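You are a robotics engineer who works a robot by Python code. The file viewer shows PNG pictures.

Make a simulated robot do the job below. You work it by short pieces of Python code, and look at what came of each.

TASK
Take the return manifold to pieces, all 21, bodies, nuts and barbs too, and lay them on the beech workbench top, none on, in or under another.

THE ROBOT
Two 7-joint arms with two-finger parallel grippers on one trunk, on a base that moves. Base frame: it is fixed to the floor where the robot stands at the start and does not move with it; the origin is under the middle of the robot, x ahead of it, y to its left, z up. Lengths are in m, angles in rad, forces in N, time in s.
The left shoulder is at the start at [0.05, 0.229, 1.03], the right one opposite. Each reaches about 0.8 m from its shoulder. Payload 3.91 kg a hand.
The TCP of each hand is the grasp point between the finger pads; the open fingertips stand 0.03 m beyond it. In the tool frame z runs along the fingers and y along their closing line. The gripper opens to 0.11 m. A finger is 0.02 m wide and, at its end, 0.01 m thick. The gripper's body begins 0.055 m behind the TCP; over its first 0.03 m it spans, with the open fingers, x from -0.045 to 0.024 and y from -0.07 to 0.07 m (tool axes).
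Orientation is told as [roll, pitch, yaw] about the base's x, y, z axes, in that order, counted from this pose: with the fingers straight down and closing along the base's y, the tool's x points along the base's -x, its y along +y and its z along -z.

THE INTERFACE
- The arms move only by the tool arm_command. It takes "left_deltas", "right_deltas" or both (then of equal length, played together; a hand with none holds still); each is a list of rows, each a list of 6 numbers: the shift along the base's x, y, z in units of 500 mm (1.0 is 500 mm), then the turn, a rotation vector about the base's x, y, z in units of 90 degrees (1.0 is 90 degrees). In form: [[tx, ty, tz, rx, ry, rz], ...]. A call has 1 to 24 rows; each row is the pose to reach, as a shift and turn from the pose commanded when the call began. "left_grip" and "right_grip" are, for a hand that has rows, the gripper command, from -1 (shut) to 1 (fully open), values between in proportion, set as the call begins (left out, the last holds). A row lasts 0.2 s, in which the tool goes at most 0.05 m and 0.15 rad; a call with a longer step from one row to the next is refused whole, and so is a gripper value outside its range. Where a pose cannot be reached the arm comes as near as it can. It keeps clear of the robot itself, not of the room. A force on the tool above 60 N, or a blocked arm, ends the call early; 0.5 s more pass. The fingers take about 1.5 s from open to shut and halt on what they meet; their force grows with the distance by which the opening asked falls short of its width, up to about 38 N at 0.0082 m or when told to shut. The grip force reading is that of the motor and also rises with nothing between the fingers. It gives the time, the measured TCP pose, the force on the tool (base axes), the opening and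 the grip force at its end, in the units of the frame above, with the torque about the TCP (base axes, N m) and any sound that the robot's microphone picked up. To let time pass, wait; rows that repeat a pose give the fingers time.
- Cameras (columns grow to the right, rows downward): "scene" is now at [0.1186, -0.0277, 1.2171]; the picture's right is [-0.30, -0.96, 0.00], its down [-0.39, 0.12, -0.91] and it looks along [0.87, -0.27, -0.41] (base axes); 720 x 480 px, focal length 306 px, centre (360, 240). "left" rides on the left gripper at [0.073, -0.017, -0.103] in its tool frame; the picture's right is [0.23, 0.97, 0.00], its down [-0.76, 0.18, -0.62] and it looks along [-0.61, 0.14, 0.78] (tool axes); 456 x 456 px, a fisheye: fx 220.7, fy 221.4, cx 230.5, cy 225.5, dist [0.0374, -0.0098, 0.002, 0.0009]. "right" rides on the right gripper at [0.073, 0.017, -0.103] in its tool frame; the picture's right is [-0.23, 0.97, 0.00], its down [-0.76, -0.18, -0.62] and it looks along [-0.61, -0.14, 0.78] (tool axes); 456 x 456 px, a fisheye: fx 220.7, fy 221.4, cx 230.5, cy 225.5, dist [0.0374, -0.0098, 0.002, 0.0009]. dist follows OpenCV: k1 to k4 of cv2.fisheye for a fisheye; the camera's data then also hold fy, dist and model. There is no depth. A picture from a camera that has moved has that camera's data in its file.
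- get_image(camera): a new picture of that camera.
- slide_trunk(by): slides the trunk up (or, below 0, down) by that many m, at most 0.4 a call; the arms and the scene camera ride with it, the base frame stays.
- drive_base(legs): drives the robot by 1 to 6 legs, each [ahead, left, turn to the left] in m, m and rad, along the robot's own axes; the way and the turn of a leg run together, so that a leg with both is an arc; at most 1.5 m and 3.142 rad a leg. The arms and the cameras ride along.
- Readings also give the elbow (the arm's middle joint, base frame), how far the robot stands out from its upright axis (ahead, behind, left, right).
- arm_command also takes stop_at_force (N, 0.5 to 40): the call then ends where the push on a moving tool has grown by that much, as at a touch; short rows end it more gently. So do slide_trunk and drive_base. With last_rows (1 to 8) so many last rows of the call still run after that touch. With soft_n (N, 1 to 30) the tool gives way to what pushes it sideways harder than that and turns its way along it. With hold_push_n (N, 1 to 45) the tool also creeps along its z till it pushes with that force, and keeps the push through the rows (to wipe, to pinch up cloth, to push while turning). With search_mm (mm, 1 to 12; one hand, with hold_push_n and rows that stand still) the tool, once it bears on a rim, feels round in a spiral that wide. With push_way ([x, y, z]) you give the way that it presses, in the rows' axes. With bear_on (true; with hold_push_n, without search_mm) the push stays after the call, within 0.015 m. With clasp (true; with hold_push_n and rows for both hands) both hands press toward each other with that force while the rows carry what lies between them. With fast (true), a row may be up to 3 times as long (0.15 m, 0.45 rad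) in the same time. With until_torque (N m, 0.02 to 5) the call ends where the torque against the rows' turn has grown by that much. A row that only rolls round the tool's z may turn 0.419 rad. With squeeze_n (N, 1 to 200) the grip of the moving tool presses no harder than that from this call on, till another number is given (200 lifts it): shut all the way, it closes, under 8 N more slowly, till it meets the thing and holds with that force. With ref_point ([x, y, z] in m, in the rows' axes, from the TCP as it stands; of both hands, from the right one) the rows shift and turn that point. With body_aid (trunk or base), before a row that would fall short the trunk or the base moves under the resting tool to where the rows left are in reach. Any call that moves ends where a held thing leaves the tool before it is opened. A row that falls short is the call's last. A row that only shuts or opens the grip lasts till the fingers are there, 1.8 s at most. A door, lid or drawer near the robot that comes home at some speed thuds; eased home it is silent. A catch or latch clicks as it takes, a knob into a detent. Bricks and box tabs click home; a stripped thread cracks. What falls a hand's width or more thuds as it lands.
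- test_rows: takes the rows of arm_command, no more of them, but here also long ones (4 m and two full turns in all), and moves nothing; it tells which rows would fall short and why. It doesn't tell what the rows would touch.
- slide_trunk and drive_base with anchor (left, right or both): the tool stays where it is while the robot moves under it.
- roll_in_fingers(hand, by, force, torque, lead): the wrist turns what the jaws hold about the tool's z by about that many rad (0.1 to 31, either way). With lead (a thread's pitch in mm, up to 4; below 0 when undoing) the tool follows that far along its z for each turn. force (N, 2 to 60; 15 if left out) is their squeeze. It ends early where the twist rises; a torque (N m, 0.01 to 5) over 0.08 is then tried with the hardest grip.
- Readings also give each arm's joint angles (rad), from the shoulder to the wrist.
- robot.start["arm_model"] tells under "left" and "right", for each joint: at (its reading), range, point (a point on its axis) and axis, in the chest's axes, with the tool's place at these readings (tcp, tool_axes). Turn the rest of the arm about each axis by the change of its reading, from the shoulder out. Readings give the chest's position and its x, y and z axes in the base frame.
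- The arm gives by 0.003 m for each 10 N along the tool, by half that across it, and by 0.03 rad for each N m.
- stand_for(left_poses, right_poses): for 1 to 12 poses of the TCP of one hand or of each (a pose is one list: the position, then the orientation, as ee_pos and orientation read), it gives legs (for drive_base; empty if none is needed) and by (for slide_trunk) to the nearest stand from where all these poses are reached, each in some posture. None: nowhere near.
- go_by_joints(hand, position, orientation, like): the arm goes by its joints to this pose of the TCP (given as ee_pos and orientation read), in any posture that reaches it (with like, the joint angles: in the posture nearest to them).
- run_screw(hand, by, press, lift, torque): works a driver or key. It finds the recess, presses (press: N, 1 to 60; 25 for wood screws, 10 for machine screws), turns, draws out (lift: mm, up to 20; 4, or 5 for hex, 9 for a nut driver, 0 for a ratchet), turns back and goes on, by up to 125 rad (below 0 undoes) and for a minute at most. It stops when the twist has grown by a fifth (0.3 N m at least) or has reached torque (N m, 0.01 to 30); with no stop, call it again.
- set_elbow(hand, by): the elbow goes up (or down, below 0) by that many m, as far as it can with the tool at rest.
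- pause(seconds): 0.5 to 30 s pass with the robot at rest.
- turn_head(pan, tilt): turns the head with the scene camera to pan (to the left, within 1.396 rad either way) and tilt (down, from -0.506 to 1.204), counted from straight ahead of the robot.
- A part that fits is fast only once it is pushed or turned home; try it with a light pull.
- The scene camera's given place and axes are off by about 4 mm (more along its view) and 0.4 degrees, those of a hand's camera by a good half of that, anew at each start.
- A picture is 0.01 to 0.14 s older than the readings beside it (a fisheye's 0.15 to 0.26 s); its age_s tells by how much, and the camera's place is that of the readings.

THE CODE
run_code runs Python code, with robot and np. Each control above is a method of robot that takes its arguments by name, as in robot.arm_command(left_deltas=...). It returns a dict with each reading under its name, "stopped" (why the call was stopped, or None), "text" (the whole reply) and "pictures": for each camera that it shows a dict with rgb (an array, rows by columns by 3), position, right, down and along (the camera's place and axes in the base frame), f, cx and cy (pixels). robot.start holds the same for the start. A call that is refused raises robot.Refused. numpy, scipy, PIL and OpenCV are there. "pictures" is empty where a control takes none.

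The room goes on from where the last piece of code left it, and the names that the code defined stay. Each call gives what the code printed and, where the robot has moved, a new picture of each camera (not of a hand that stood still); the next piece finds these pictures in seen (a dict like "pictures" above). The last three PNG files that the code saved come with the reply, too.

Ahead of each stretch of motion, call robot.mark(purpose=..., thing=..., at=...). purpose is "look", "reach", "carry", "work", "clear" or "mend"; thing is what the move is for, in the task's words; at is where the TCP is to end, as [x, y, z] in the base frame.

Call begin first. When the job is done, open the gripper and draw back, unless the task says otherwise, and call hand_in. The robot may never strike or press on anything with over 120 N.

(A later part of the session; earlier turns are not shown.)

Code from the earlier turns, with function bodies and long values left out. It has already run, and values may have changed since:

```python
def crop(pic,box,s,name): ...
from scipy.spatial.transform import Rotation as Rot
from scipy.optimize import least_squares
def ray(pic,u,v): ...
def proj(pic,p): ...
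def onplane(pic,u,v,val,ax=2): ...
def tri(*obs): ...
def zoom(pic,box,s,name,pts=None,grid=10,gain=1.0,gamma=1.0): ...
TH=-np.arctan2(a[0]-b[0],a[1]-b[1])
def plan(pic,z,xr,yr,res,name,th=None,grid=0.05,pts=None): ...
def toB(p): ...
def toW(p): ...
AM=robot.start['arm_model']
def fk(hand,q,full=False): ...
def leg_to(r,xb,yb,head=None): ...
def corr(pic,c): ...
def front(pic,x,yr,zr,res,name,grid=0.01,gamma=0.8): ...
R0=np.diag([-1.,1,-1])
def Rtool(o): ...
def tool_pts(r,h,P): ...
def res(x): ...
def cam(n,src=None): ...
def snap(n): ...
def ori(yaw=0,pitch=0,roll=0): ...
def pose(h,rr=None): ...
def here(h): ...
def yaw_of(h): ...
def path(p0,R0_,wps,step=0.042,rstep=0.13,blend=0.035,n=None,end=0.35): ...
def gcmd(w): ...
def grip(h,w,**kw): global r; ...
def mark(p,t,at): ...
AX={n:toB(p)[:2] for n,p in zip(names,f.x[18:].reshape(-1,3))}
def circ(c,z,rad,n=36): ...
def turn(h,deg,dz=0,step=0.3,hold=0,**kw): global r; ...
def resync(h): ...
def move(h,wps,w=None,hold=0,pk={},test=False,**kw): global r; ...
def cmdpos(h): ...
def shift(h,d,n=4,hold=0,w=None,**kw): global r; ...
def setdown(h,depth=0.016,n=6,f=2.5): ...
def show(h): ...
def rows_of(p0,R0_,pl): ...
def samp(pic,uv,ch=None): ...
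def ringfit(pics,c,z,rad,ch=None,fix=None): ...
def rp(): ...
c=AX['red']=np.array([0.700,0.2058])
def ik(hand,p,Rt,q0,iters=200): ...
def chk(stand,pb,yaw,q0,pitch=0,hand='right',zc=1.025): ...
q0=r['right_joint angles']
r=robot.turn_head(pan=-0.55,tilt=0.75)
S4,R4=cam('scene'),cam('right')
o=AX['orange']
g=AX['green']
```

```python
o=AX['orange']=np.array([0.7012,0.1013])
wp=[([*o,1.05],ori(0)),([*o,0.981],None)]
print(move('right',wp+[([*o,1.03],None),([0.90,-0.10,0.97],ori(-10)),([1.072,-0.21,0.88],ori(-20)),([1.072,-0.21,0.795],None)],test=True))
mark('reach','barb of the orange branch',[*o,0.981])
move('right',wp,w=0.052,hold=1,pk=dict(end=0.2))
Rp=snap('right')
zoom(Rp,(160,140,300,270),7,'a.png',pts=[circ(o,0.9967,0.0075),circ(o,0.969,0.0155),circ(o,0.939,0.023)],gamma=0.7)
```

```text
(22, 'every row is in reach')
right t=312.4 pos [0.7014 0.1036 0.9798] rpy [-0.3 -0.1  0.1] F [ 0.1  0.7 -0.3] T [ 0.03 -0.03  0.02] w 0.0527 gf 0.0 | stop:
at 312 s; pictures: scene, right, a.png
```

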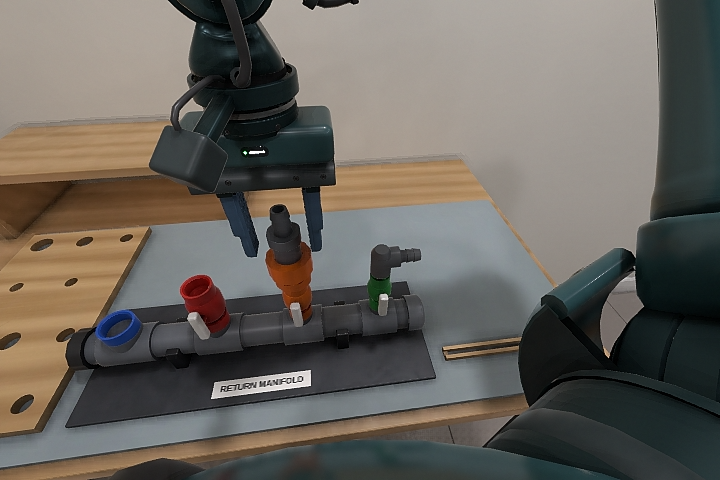

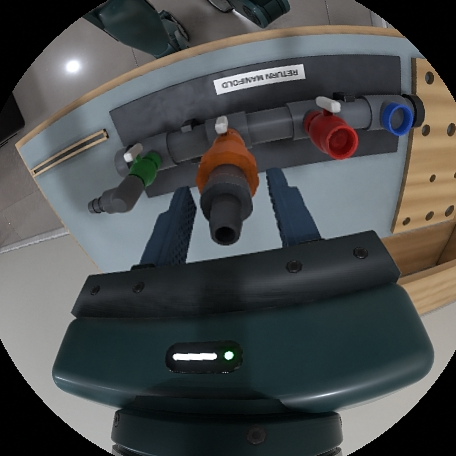

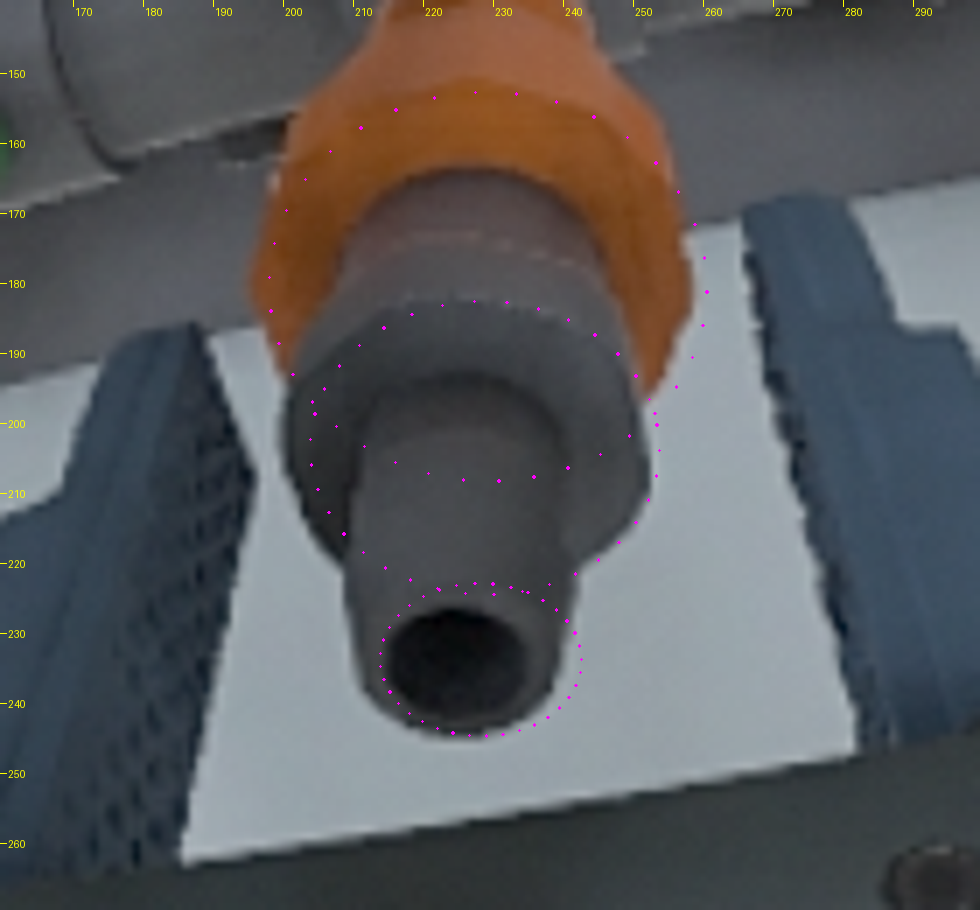

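```python
mark('work','barb of the orange branch',[*o,0.995])
shift('right',[0,-0.003,0.001],n=1,hold=5,w=0.0)
assert 0.028<r['right_gripper_width']<0.035
shift('right',[0,0,0.014],n=4,stop_at_force=22)
zoom(snap('scene'),(230,160,350,340),6,'b.png',gamma=0.7)
```

```text
right t=313.7 pos [0.7002 0.1007 0.9818] rpy [-0.2 -0.2  0.1] F [0.4 2.  1.5] T [ 0.05 -0.05  0.03] w 0.0329 gf 38.3 | stop: 
right t=314.9 pos [0.7    0.1006 0.9954] rpy [-0.3 -0.1  0.1] F [-0.2 -0.2 -0.1] T [-0.02 -0.04 -0.04] w 0.0329 gf 38.3 | stop: 
   >> heard: pop
at 315 s; pictures: scene, right, b.png
```

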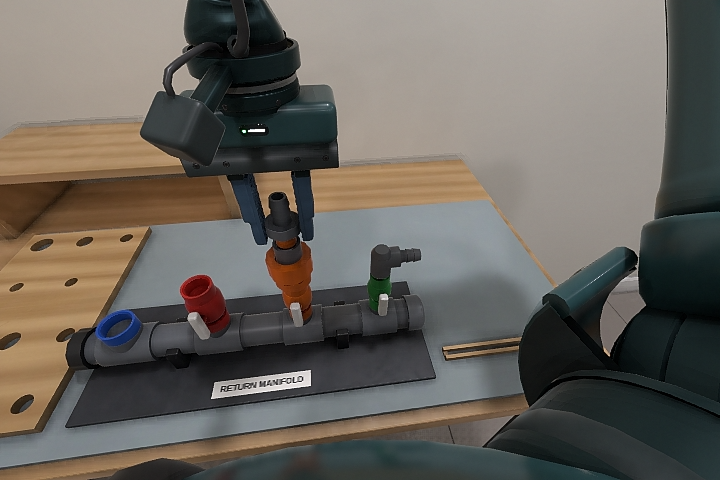

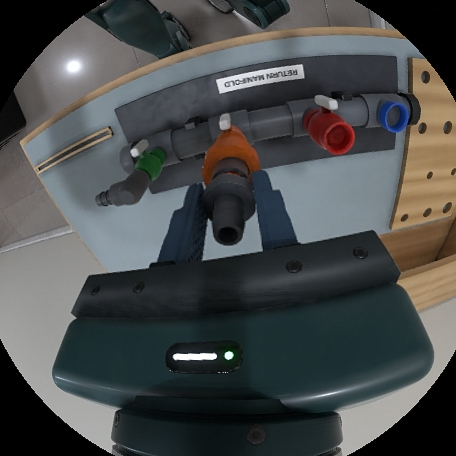

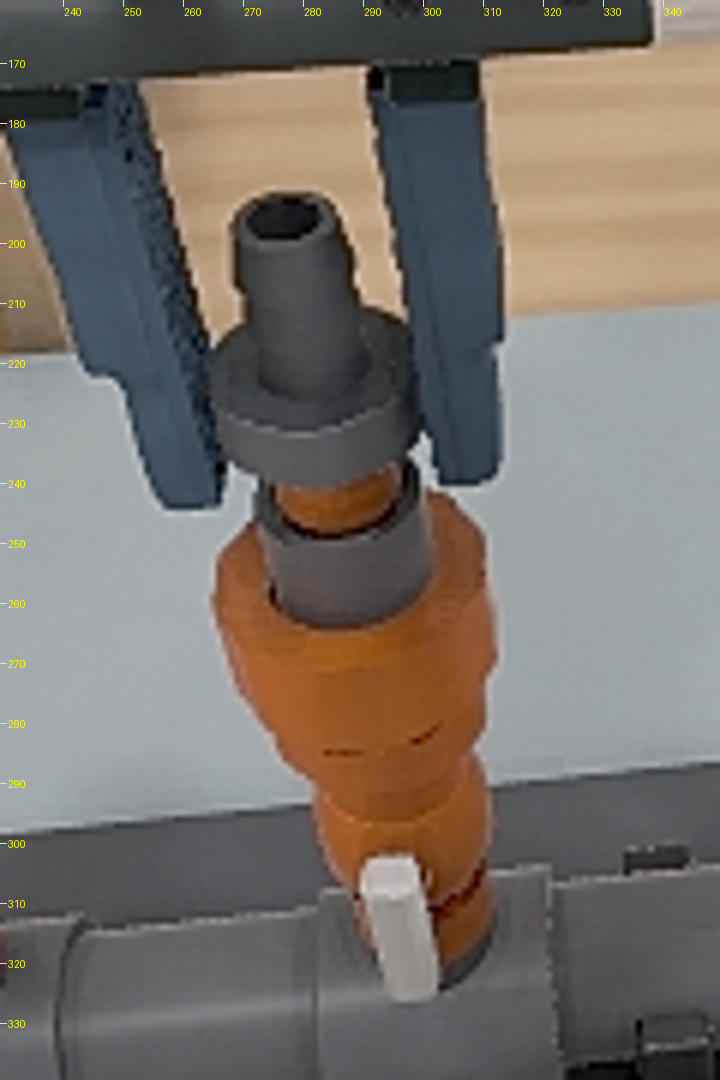

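```python
resync('right'); o=AX['orange']=np.array([0.7008,0.1007])
mark('carry','barb of the orange branch',[1.07,-0.215,0.80])
move('right',[([*o,1.025],None),([0.86,-0.04,0.98],ori(-10)),([1.07,-0.215,0.87],ori(-20)),([1.07,-0.215,0.807],None)],pk=dict(blend=0.022,end=0.25))
print(r['right_joint angles'])
assert setdown('right',0.018)
mark('clear','barb of the orange branch',[1.07,-0.215,0.89]); grip('right',0.05)
```

```text
right t=318.5 pos [ 1.0718 -0.2175  0.8067] rpy [  0.1  -0.2 -19.9] F [ 0.3 -0.3 -0.9] T [ 0.01 -0.02 -0.02] w 0.0329 gf 38.0 | stop: 
[1.749, 0.906, -2.094, 0.761, -1.213, 1.391, -2.574]
right t=320.0 pos [ 1.0716 -0.2159  0.799 ] rpy [  0.1  -0.2 -19.9] F [0.9 0.4 0.2] T [-0.02  0.03 -0.01] w 0.0329 gf 37.8 | stop: stopped in row 5 (right hand): the force on the tool changed by as much as was asked; the commanded pose now lies on the row's line, as far along as the tool got
right t=320.5 pos [ 1.0715 -0.216   0.799 ] rpy [  0.1  -0.2 -19.9] F [-0.4 -0.6 -0.5] T [-0.02  0.02 -0.02] w 0.0497 gf 0.0 | stop:
at 321 s; pictures: scene, right
```

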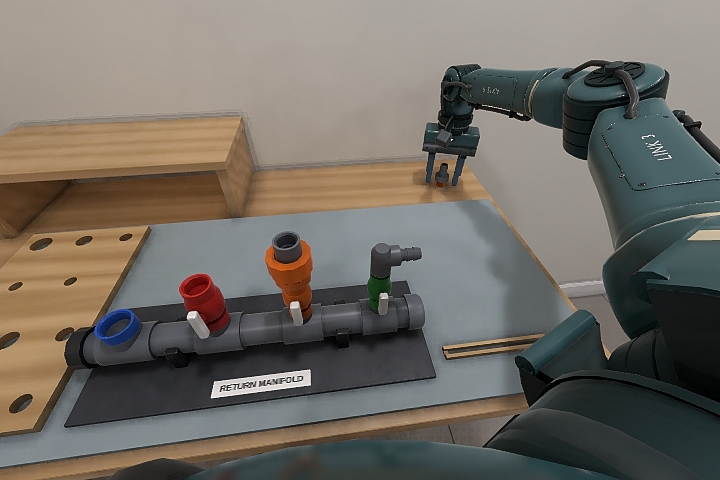

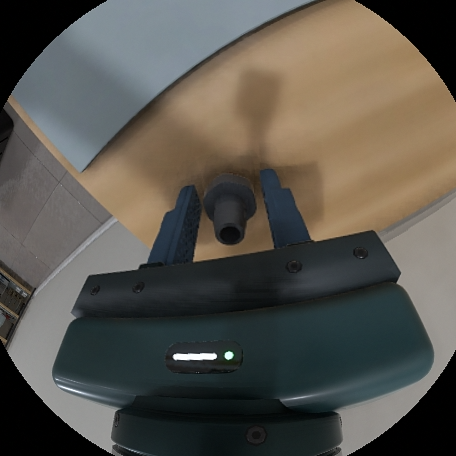

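```python
wp=[([1.07,-0.215,0.89],ori(-20)),([0.80,0.02,1.005],ori(-80)),([*o,1.005],ori(-90)),([*o,0.950],None)]
t=move('right',wp+[([*o,0.95],ori(0)),([*o,0.95],ori(85))],test=True); print(t)
assert 'every row' in t[1]
mark('reach','union nut of the orange branch',[*o,0.950])
move('right',wp,w=0.064,hold=1,pk=dict(blend=0.02,end=0.2))
Rp=snap('right')
zoom(Rp,(160,130,300,260),7,'a.png',pts=[circ(o,0.955,0.0135),circ(o,0.938,0.023),circ(o,0.914,0.023)],gamma=0.7)
```

```text
(40, 'every row is in reach')
right t=324.3 pos [0.7009 0.1001 0.9489] rpy [  0.2   0.3 -90.1] F [-0.2  0.3  0.2] T [ 0.02  0.   -0.02] w 0.064 gf 0.0 | stop:
at 324 s; pictures: scene, right, a.png
```

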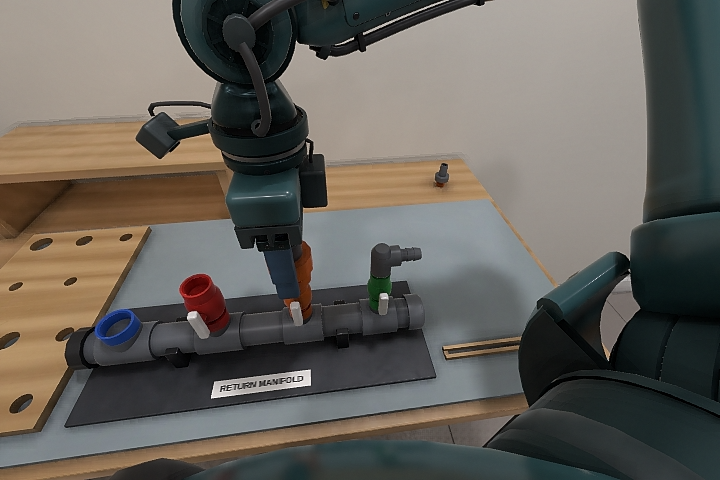

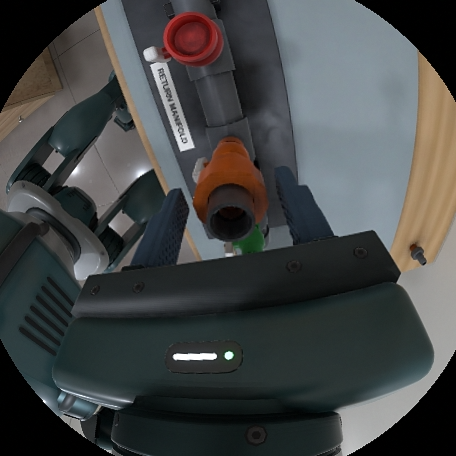

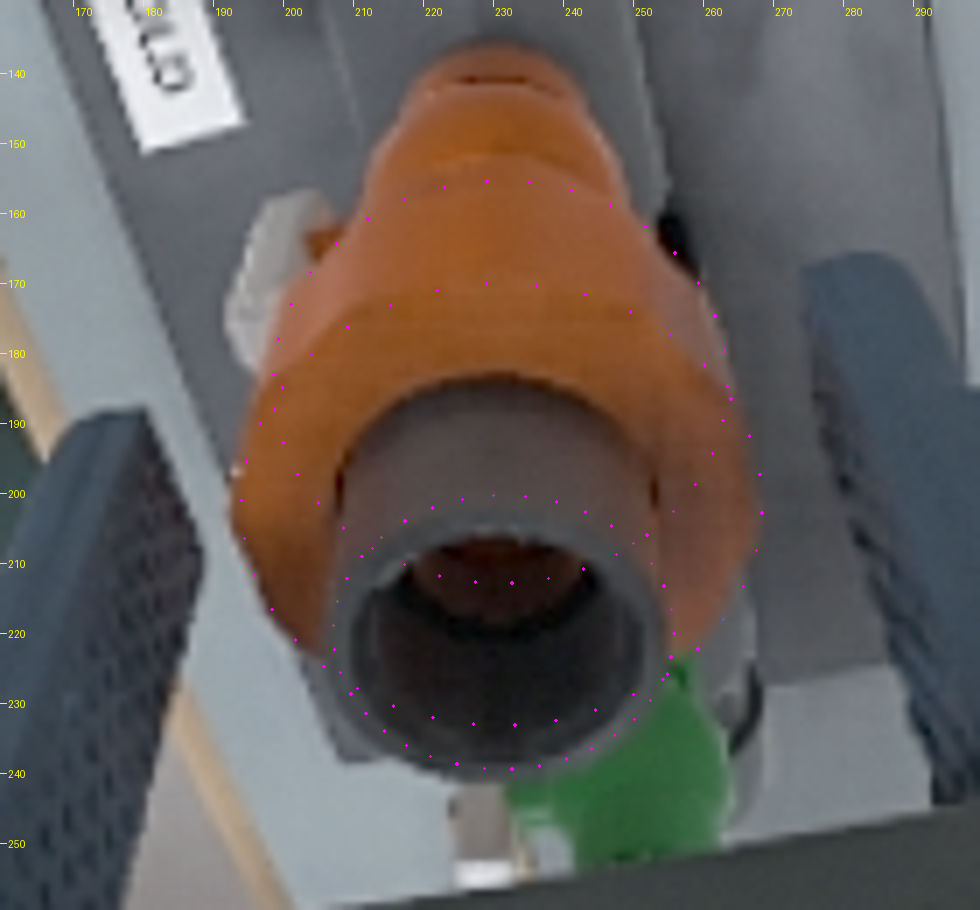

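```python
mark('work','union nut of the orange branch',[*o,0.96])
r=robot.roll_in_fingers(hand='right',by=-28,lead=-2.0,force=25); show('right'); resync('right')
print(r['right_joint angles'])
zoom(snap('scene'),(230,160,350,340),6,'b.png',gamma=0.7)
```

```text
right t=387.5 pos [0.701  0.1016 0.9563] rpy [ 0.2 -0.1 79.7] F [-0.3  0.9  0.7] T [ 0.01  0.   -0.02] w 0.0715 gf 0.2 | stop: 
   >> fingers rolled: -15.533
   >> strokes: 6
[1.541, 0.538, -1.093, 2.105, -1.342, 1.977, -2.498]
at 388 s; pictures: scene, right, b.png
```

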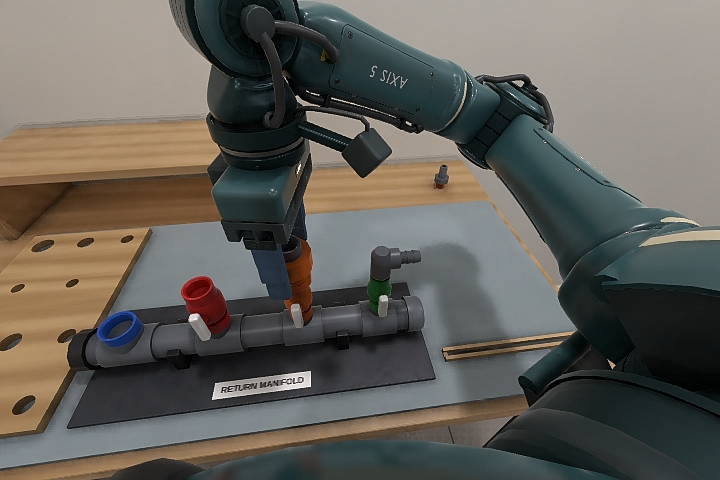

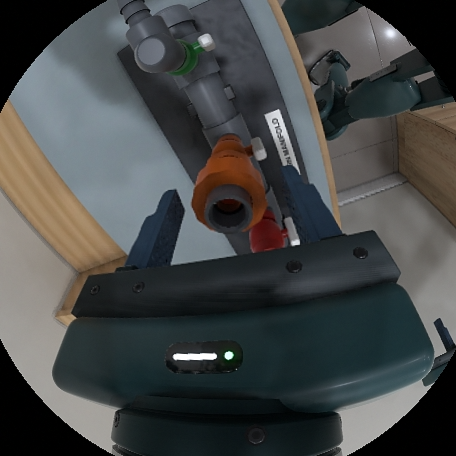

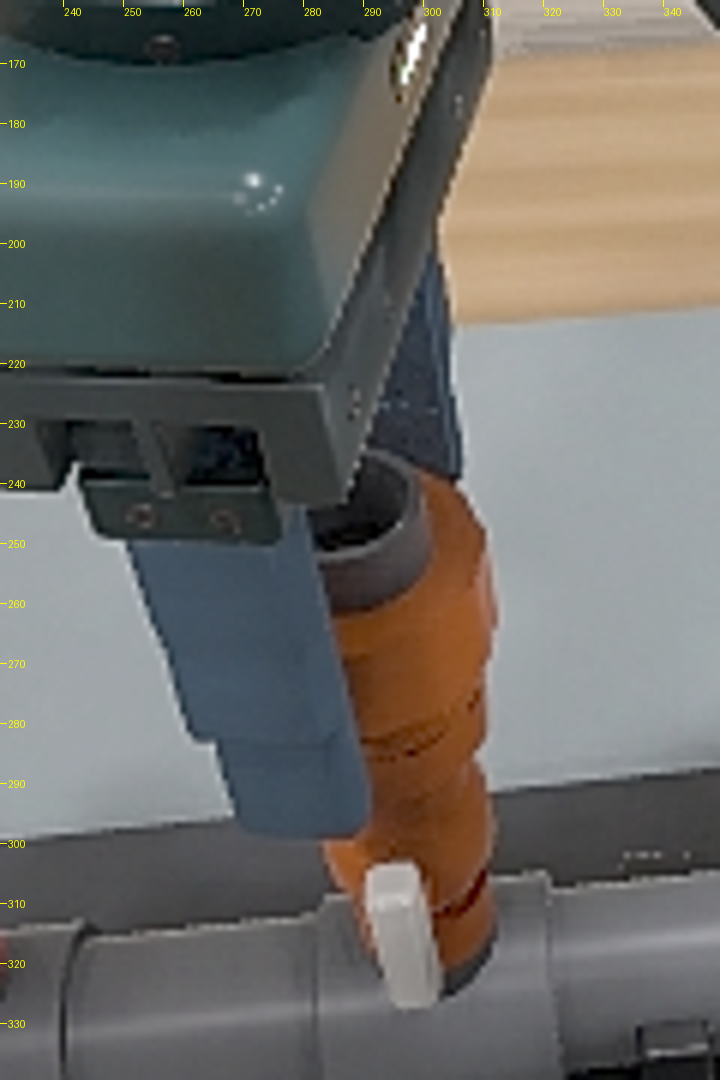

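```python
print('elbow',toB(r['right_elbow']))
r=robot.roll_in_fingers(hand='right',by=-12,lead=-2.0,force=25); show('right'); resync('right')
print(r['right_joint angles'],'elbow',toB(r['right_elbow']))
zoom(snap('scene'),(230,160,350,340),6,'b.png',gamma=0.7)
```

```text
elbow [ 0.8066 -0.1536  1.022 ]
right t=404.5 pos [0.701  0.1013 0.9623] rpy [-0.1 -0.1 89.7] F [-0.8 -0.1 -0.4] T [-0.    0.02  0.  ] w 0.0474 gf 21.6 | stop: it has come off its thread and is still held
   >> fingers rolled: -3.316
   >> strokes: 2
   >> stopped: it has come off its thread and is still held
[1.588, 0.552, -1.131, 2.101, -1.319, 1.946, -2.681] elbow [ 0.8051 -0.1579  1.0371]
at 404 s; pictures: scene, right, b.png
```

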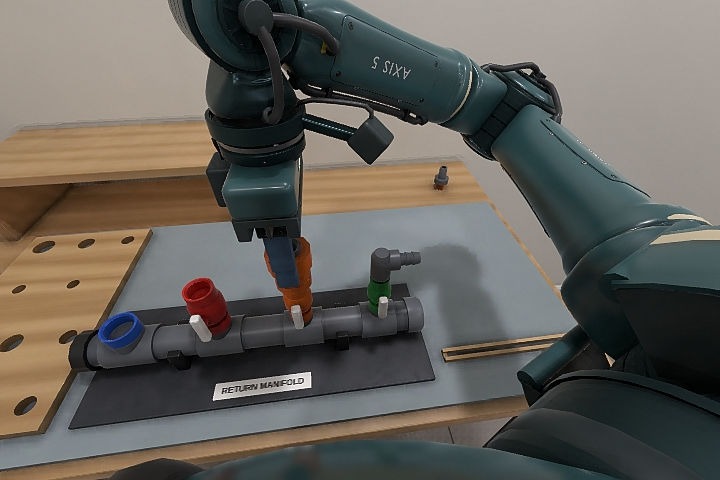

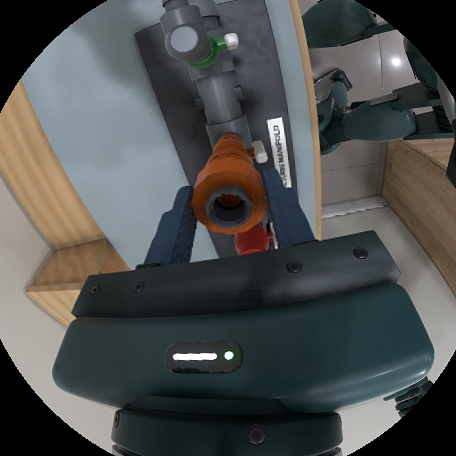

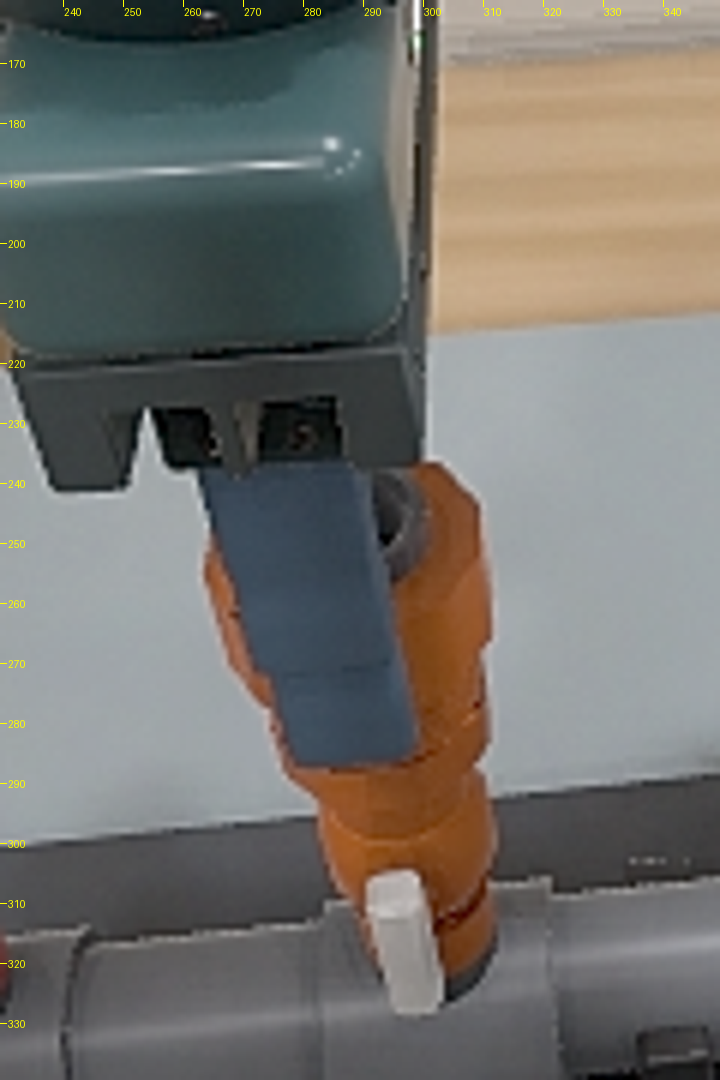

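```python
mark('carry','union nut of the orange branch',[1.073,-0.135,0.792])
shift('right',[0,0,0.043],n=7)
wp=[([0.80,0.04,1.0],ori(50)),([1.073,-0.135,0.87],ori(-5)),([1.073,-0.135,0.801],None)]
t=move('right',wp,test=True); print(t)
assert 'every row' in t[1]
move('right',wp,pk=dict(blend=0.025,end=0.25))
print(r['right_joint angles'],'elbow',toB(r['right_elbow']))
assert setdown('right',0.018)
mark('clear','union nut of the orange branch',[1.073,-0.135,0.87]); grip('right',0.060)
Sp=snap('scene')
zoom(Sp,(255,220,330,320),10,'a.png',gamma=0.7,pts=[circ(o,0.955,0.0135),circ(o,0.932,0.018),circ(o,0.926,0.019),circ(o,0.901,0.020)])
```

```text
right t=406.2 pos [0.7004 0.1018 1.0054] rpy [-0.1 -0.1 89.6] F [ 0.2 -0.2 -0.1] T [-0.05 -0.01  0.02] w 0.0471 gf 37.2 | stop: 
(17, 'every row is in reach')
right t=410.0 pos [ 1.0754 -0.135   0.7999] rpy [-0.1 -0.1 -4.7] F [ 0.7 -0.7 -0.1] T [ 0.01  0.02 -0.05] w 0.0471 gf 37.3 | stop: 
[1.508, 0.808, -1.573, 0.784, -1.567, 1.504, -2.66] elbow [ 0.7905 -0.2353  1.0074]
right t=411.6 pos [ 1.0714 -0.1346  0.7909] rpy [-0.1  0.1 -4.6] F [ 0.7 -1.1  0.6] T [0.01 0.01 0.01] w 0.0471 gf 37.1 | stop: stopped in row 5 (right hand): the force on the tool changed by as much as was asked; the commanded pose now lies on the row's line, as far along as the tool got
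right t=412.2 pos [ 1.0715 -0.1347  0.7908] rpy [ 0.  0. -5.] F [0.8 0.1 0.8] T [-0.   -0.03 -0.01] w 0.0602 gf 0.0 | stop:
at 412 s; pictures: scene, right, a.png
```

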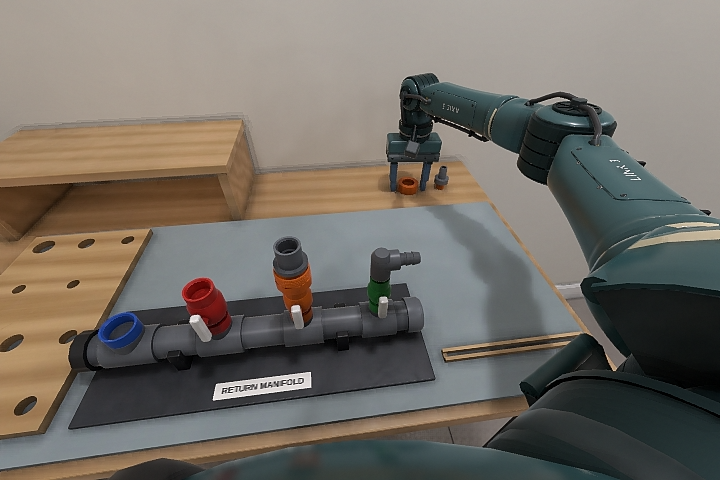

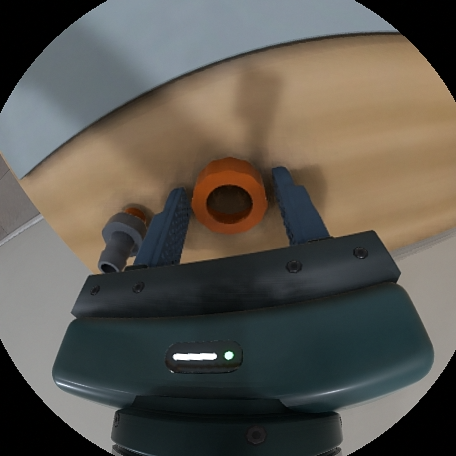

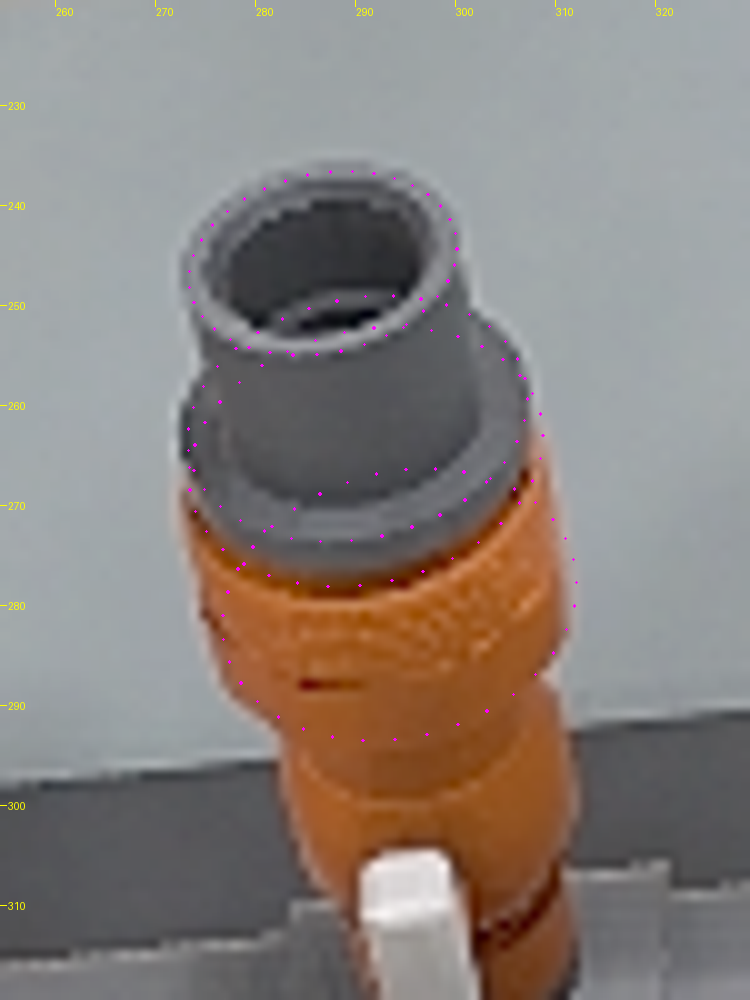

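```python
o=AX['orange']=np.array([0.7010,0.1010])
mark('reach','tail of the orange union',[*o,0.968])
move('right',[([1.0715,-0.135,0.87],ori(-5)),([0.80,0.04,1.007],None),([*o,1.007],None),([*o,0.968],None)],pk=dict(blend=0.018,end=0.2),hold=1)
mark('carry','tail of the orange union',[1.072,-0.060,0.80])
grip('right',0.0)
assert 0.024<r['right_gripper_width']<0.030
shift('right',[0,0,0.012],n=3,stop_at_force=15)
assert not r['stopped']
move('right',[([*o,0.998],None),([0.85,0.04,0.975],None),([1.072,-0.060,0.87],None),([1.072,-0.060,0.807],None)],pk=dict(blend=0.022,end=0.25))
assert setdown('right',0.018)
mark('clear','tail of the orange union',[1.072,-0.06,0.87]); grip('right',0.044)
Sp=snap('scene')
x,fv=ringfit([Sp],o,0.926,0.013,ch=0); print(x)
zoom(Sp,(260,240,330,320),12,'a.png',gamma=0.7,pts=[circ(o,0.925,0.0185),circ(x[:2],x[2],x[3])])
```

```text
right t=415.9 pos [0.7012 0.1006 0.9682] rpy [ 0.1 -0.1 -5.4] F [ 0.4  0.2 -0.1] T [0.   0.   0.01] w 0.0602 gf 0.0 | stop: 
right t=416.9 pos [0.7012 0.1007 0.968 ] rpy [ 0.1  0.  -5.4] F [-0.1  0.4  0.7] T [-0.   -0.03 -0.01] w 0.027 gf 38.0 | stop: 
right t=417.9 pos [0.7013 0.1002 0.9785] rpy [ 0.1  0.  -5.4] F [0.4 0.1 0.1] T [-0.06  0.01 -0.01] w 0.027 gf 37.9 | stop: 
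right t=421.0 pos [ 1.0727 -0.0613  0.806 ] rpy [ 0.1 -0.1 -5.4] F [-0.3 -0.6  0.1] T [0.01 0.02 0.02] w 0.027 gf 38.6 | stop: 
right t=422.6 pos [ 1.0721 -0.0617  0.7971] rpy [ 0.1 -0.1 -5.4] F [-0.3  0.4 -0.8] T [ 0.02 -0.01 -0.02] w 0.027 gf 37.8 | stop: stopped in row 5 (right hand): the force on the tool changed by as much as was asked; the commanded pose now lies on the row's line, as far along as the tool got
right t=423.1 pos [ 1.0721 -0.0618  0.797 ] rpy [ 0.1  0.  -5.4] F [ 0.2 -0.3 -0.1] T [ 0.01  0.01 -0.02] w 0.0438 gf 0.0 | stop: 
[0.7002 0.1016 0.9251 0.0131]
at 423 s; pictures: scene, right, a.png
```

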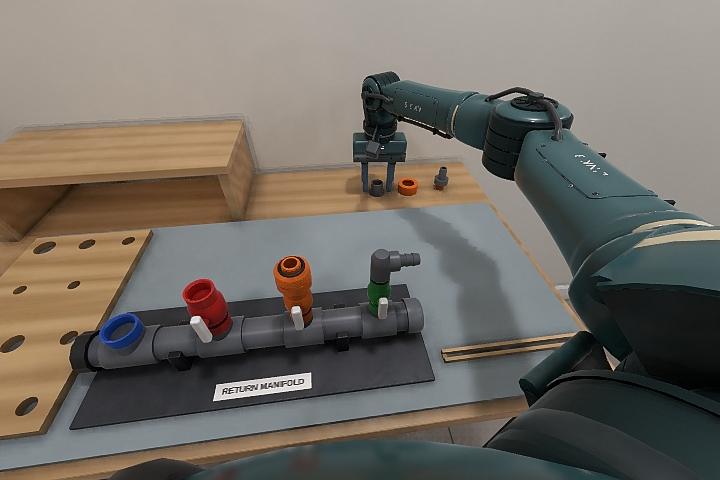

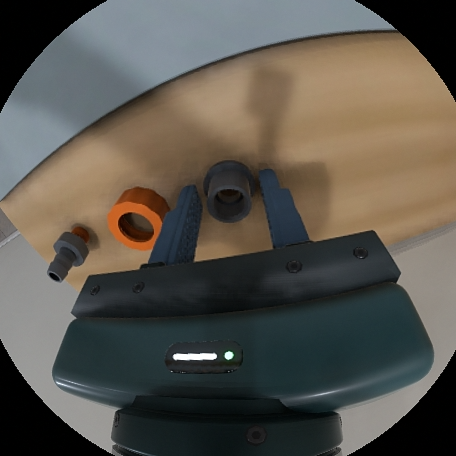

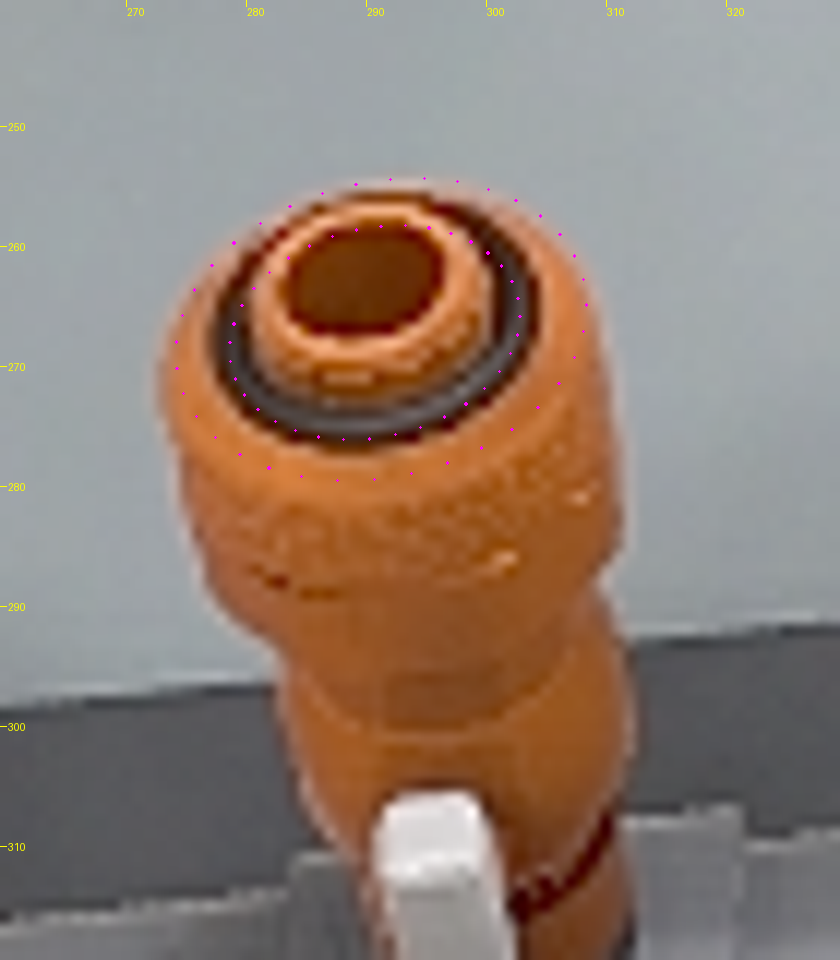

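```python
mark('reach','O-ring of the orange union',[*o,0.956])
move('right',[([1.072,-0.061,0.87],ori(-5)),([0.80,0.055,0.99],None),([*o,0.99],None),([*o,0.963],None)],w=0.0352,hold=1,pk=dict(blend=0.015,end=0.2))
Rp=snap('right'); x,fv=ringfit([Rp],o,0.927,0.013,ch=0); print(x,here('right'))
zoom(Rp,(175,135,290,230),9,'a.png',gamma=0.7,pts=[circ(x[:2],x[2],x[3])])
```

```text
right t=426.5 pos [0.7026 0.1015 0.9609] rpy [ 0.1  0.  -4.9] F [-0.3 -0.6 -0.7] T [0.06 0.   0.01] w 0.0348 gf 0.0 | stop: 
[0.7013 0.0984 0.9268 0.0129] [0.7026 0.1015 0.9609]
at 427 s; pictures: scene, right, a.png
```

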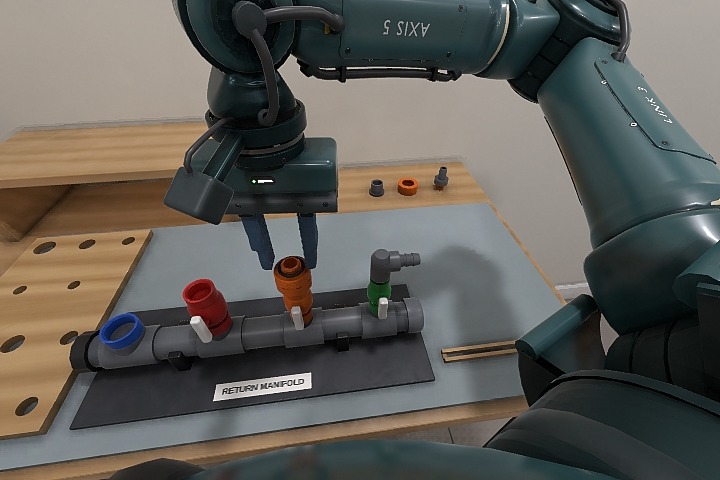

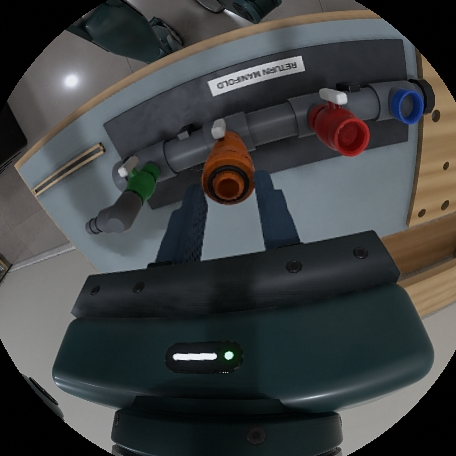

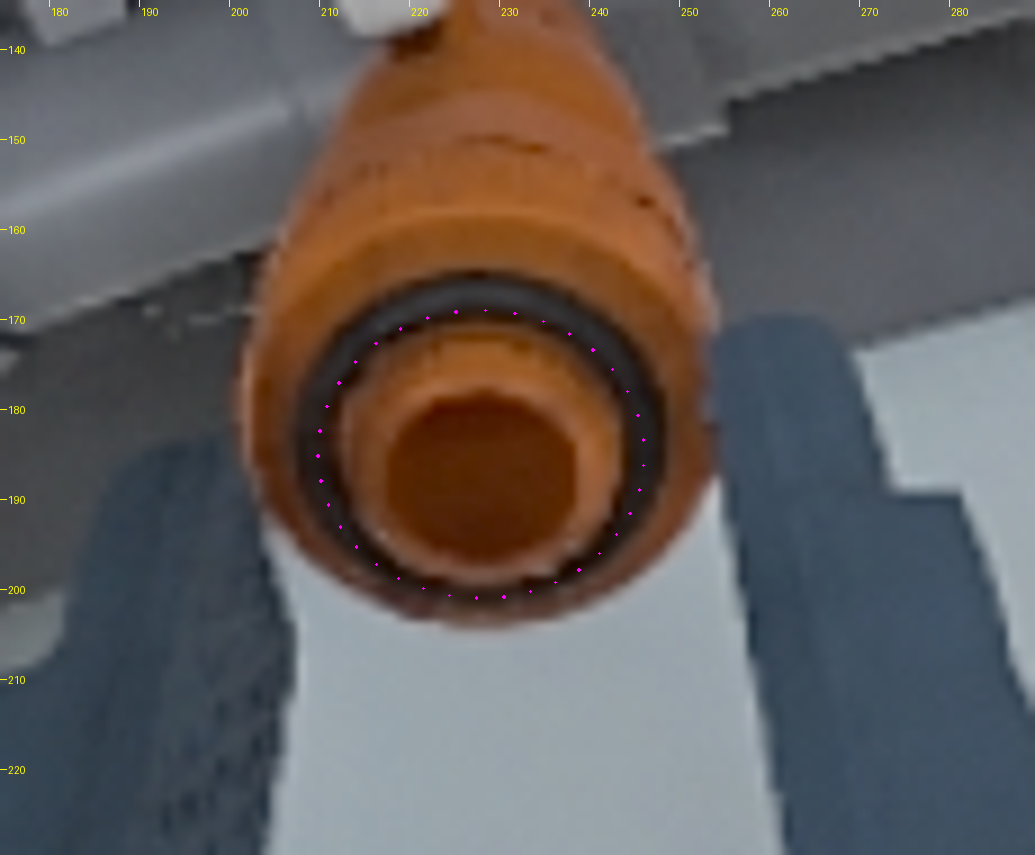

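```python
shift('right',[0,-0.0005,-0.013],n=8,stop_at_force=2.0)
if r['stopped']:
    mark('work','O-ring of the orange union',[*o,0.972])
    grip('right',0.0,squeeze_n=12)
    if 0.027<r['right_gripper_width']<0.032:
        shift('right',[0,0,0.016],n=4)
zoom(snap('right'),(175,135,290,230),9,'a.png',gamma=0.7)
```

```text
right t=428.2 pos [0.7027 0.1007 0.9571] rpy [ 0.1  0.  -4.9] F [0.3 0.3 0.1] T [ 0.04 -0.    0.  ] w 0.0348 gf 0.0 | stop: stopped in row 6 (right hand): the force on the tool changed by as much as was asked; the commanded pose now lies on the row's line, as far along as the tool got
right t=429.0 pos [0.7016 0.1004 0.9573] rpy [ 0.1  0.  -4.9] F [ 0.8  0.  -0.1] T [0.01 0.01 0.  ] w 0.0296 gf 9.8 | stop: 
right t=430.3 pos [0.7012 0.1003 0.9728] rpy [ 0.1  0.  -4.9] F [-0.2  0.8 -0.5] T [0.04 0.02 0.05] w 0.0297 gf 10.5 | stop:
at 430 s; pictures: scene, right, a.png
```

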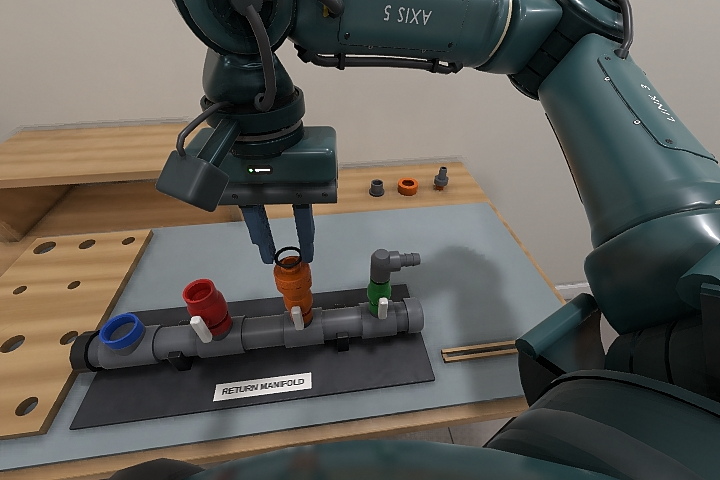

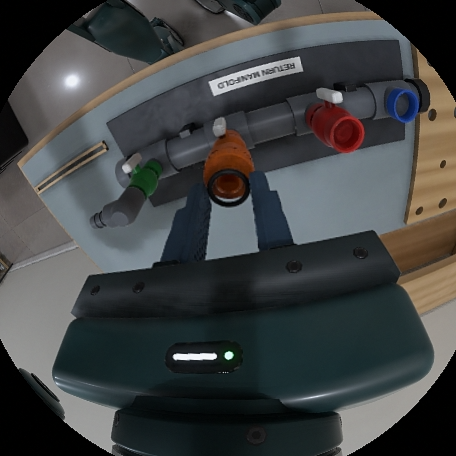

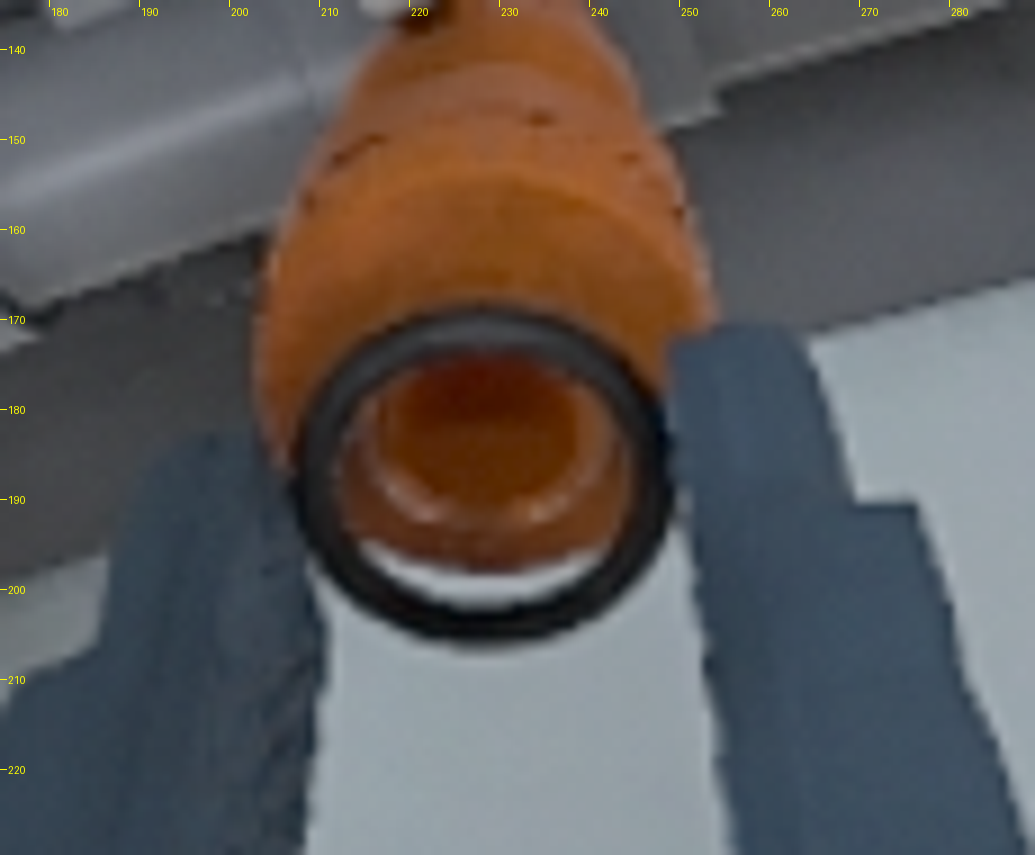

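```python
mark('carry','O-ring of the orange union',[1.024,-0.245,0.791])
wp=[([*o,0.987],None),([0.83,0.0,0.975],None),([1.024,-0.245,0.87],ori(-12)),([1.024,-0.245,0.798],None)]
t=move('right',wp,test=True); assert 'every row' in t[1],t
move('right',wp,pk=dict(blend=0.025,end=0.25))
assert 0.027<r['right_gripper_width']<0.032
assert setdown('right',0.014,f=2.0)
mark('clear','O-ring of the orange union',[1.024,-0.245,0.87]); grip('right',0.041)
zoom(snap('right'),(60,60,400,260),3,'a.png',gamma=0.7)
mark('reach','body of the orange union',[*o,0.935])
move('right',[([1.024,-0.245,0.87],ori(-12)),([0.82,0.03,0.982],ori(-5)),([*o,0.982],None),([*o,0.935],None)],w=0.055,hold=1,pk=dict(blend=0.018,end=0.2))
mark('work','body of the orange union',[*o,0.95])
grip('right',0.0,squeeze_n=200)
assert 0.036<r['right_gripper_width']<0.043
shift('right',[0,0,0.014],n=4,stop_at_force=22)
zoom(snap('scene'),(240,190,350,340),6,'b.png',gamma=0.7)
```

```text
right t=433.9 pos [ 1.0237 -0.2456  0.7974] rpy [ -0.3   0.1 -11.7] F [-0.  -0.9  0.6] T [-0.03 -0.01  0.02] w 0.0297 gf 10.1 | stop: 
right t=435.3 pos [ 1.0239 -0.2456  0.7905] rpy [ -0.2   0.2 -12.2] F [-0.1 -0.8  0. ] T [-0.01 -0.01 -0.01] w 0.0297 gf 9.9 | stop: stopped in row 5 (right hand): the force on the tool changed by as much as was asked; the commanded pose now lies on the row's line, as far along as the tool got
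right t=435.8 pos [ 1.0238 -0.2456  0.7905] rpy [ -0.2   0.2 -12.2] F [-0.1  0.5  0.9] T [-0.03  0.01 -0.01] w 0.0415 gf 0.0 | stop: 
right t=439.6 pos [0.6984 0.101  0.9331] rpy [ 0.1  0.  -5. ] F [-1.  -0.3  0.5] T [ 0.02 -0.01  0.04] w 0.0554 gf 0.0 | stop: 
right t=440.4 pos [0.6984 0.101  0.9331] rpy [-0.1  0.  -4.6] F [0.6 0.  0. ] T [ 0.01 -0.02  0.  ] w 0.0396 gf 37.6 | stop: 
right t=441.7 pos [0.7006 0.1019 0.9498] rpy [ 0.1  0.  -4.5] F [-1.4  0.2  1. ] T [ 0.02  0.02 -0.02] w 0.0396 gf 37.7 | stop: 
   >> heard: pop
at 442 s; pictures: scene, right, a.png, b.png
```

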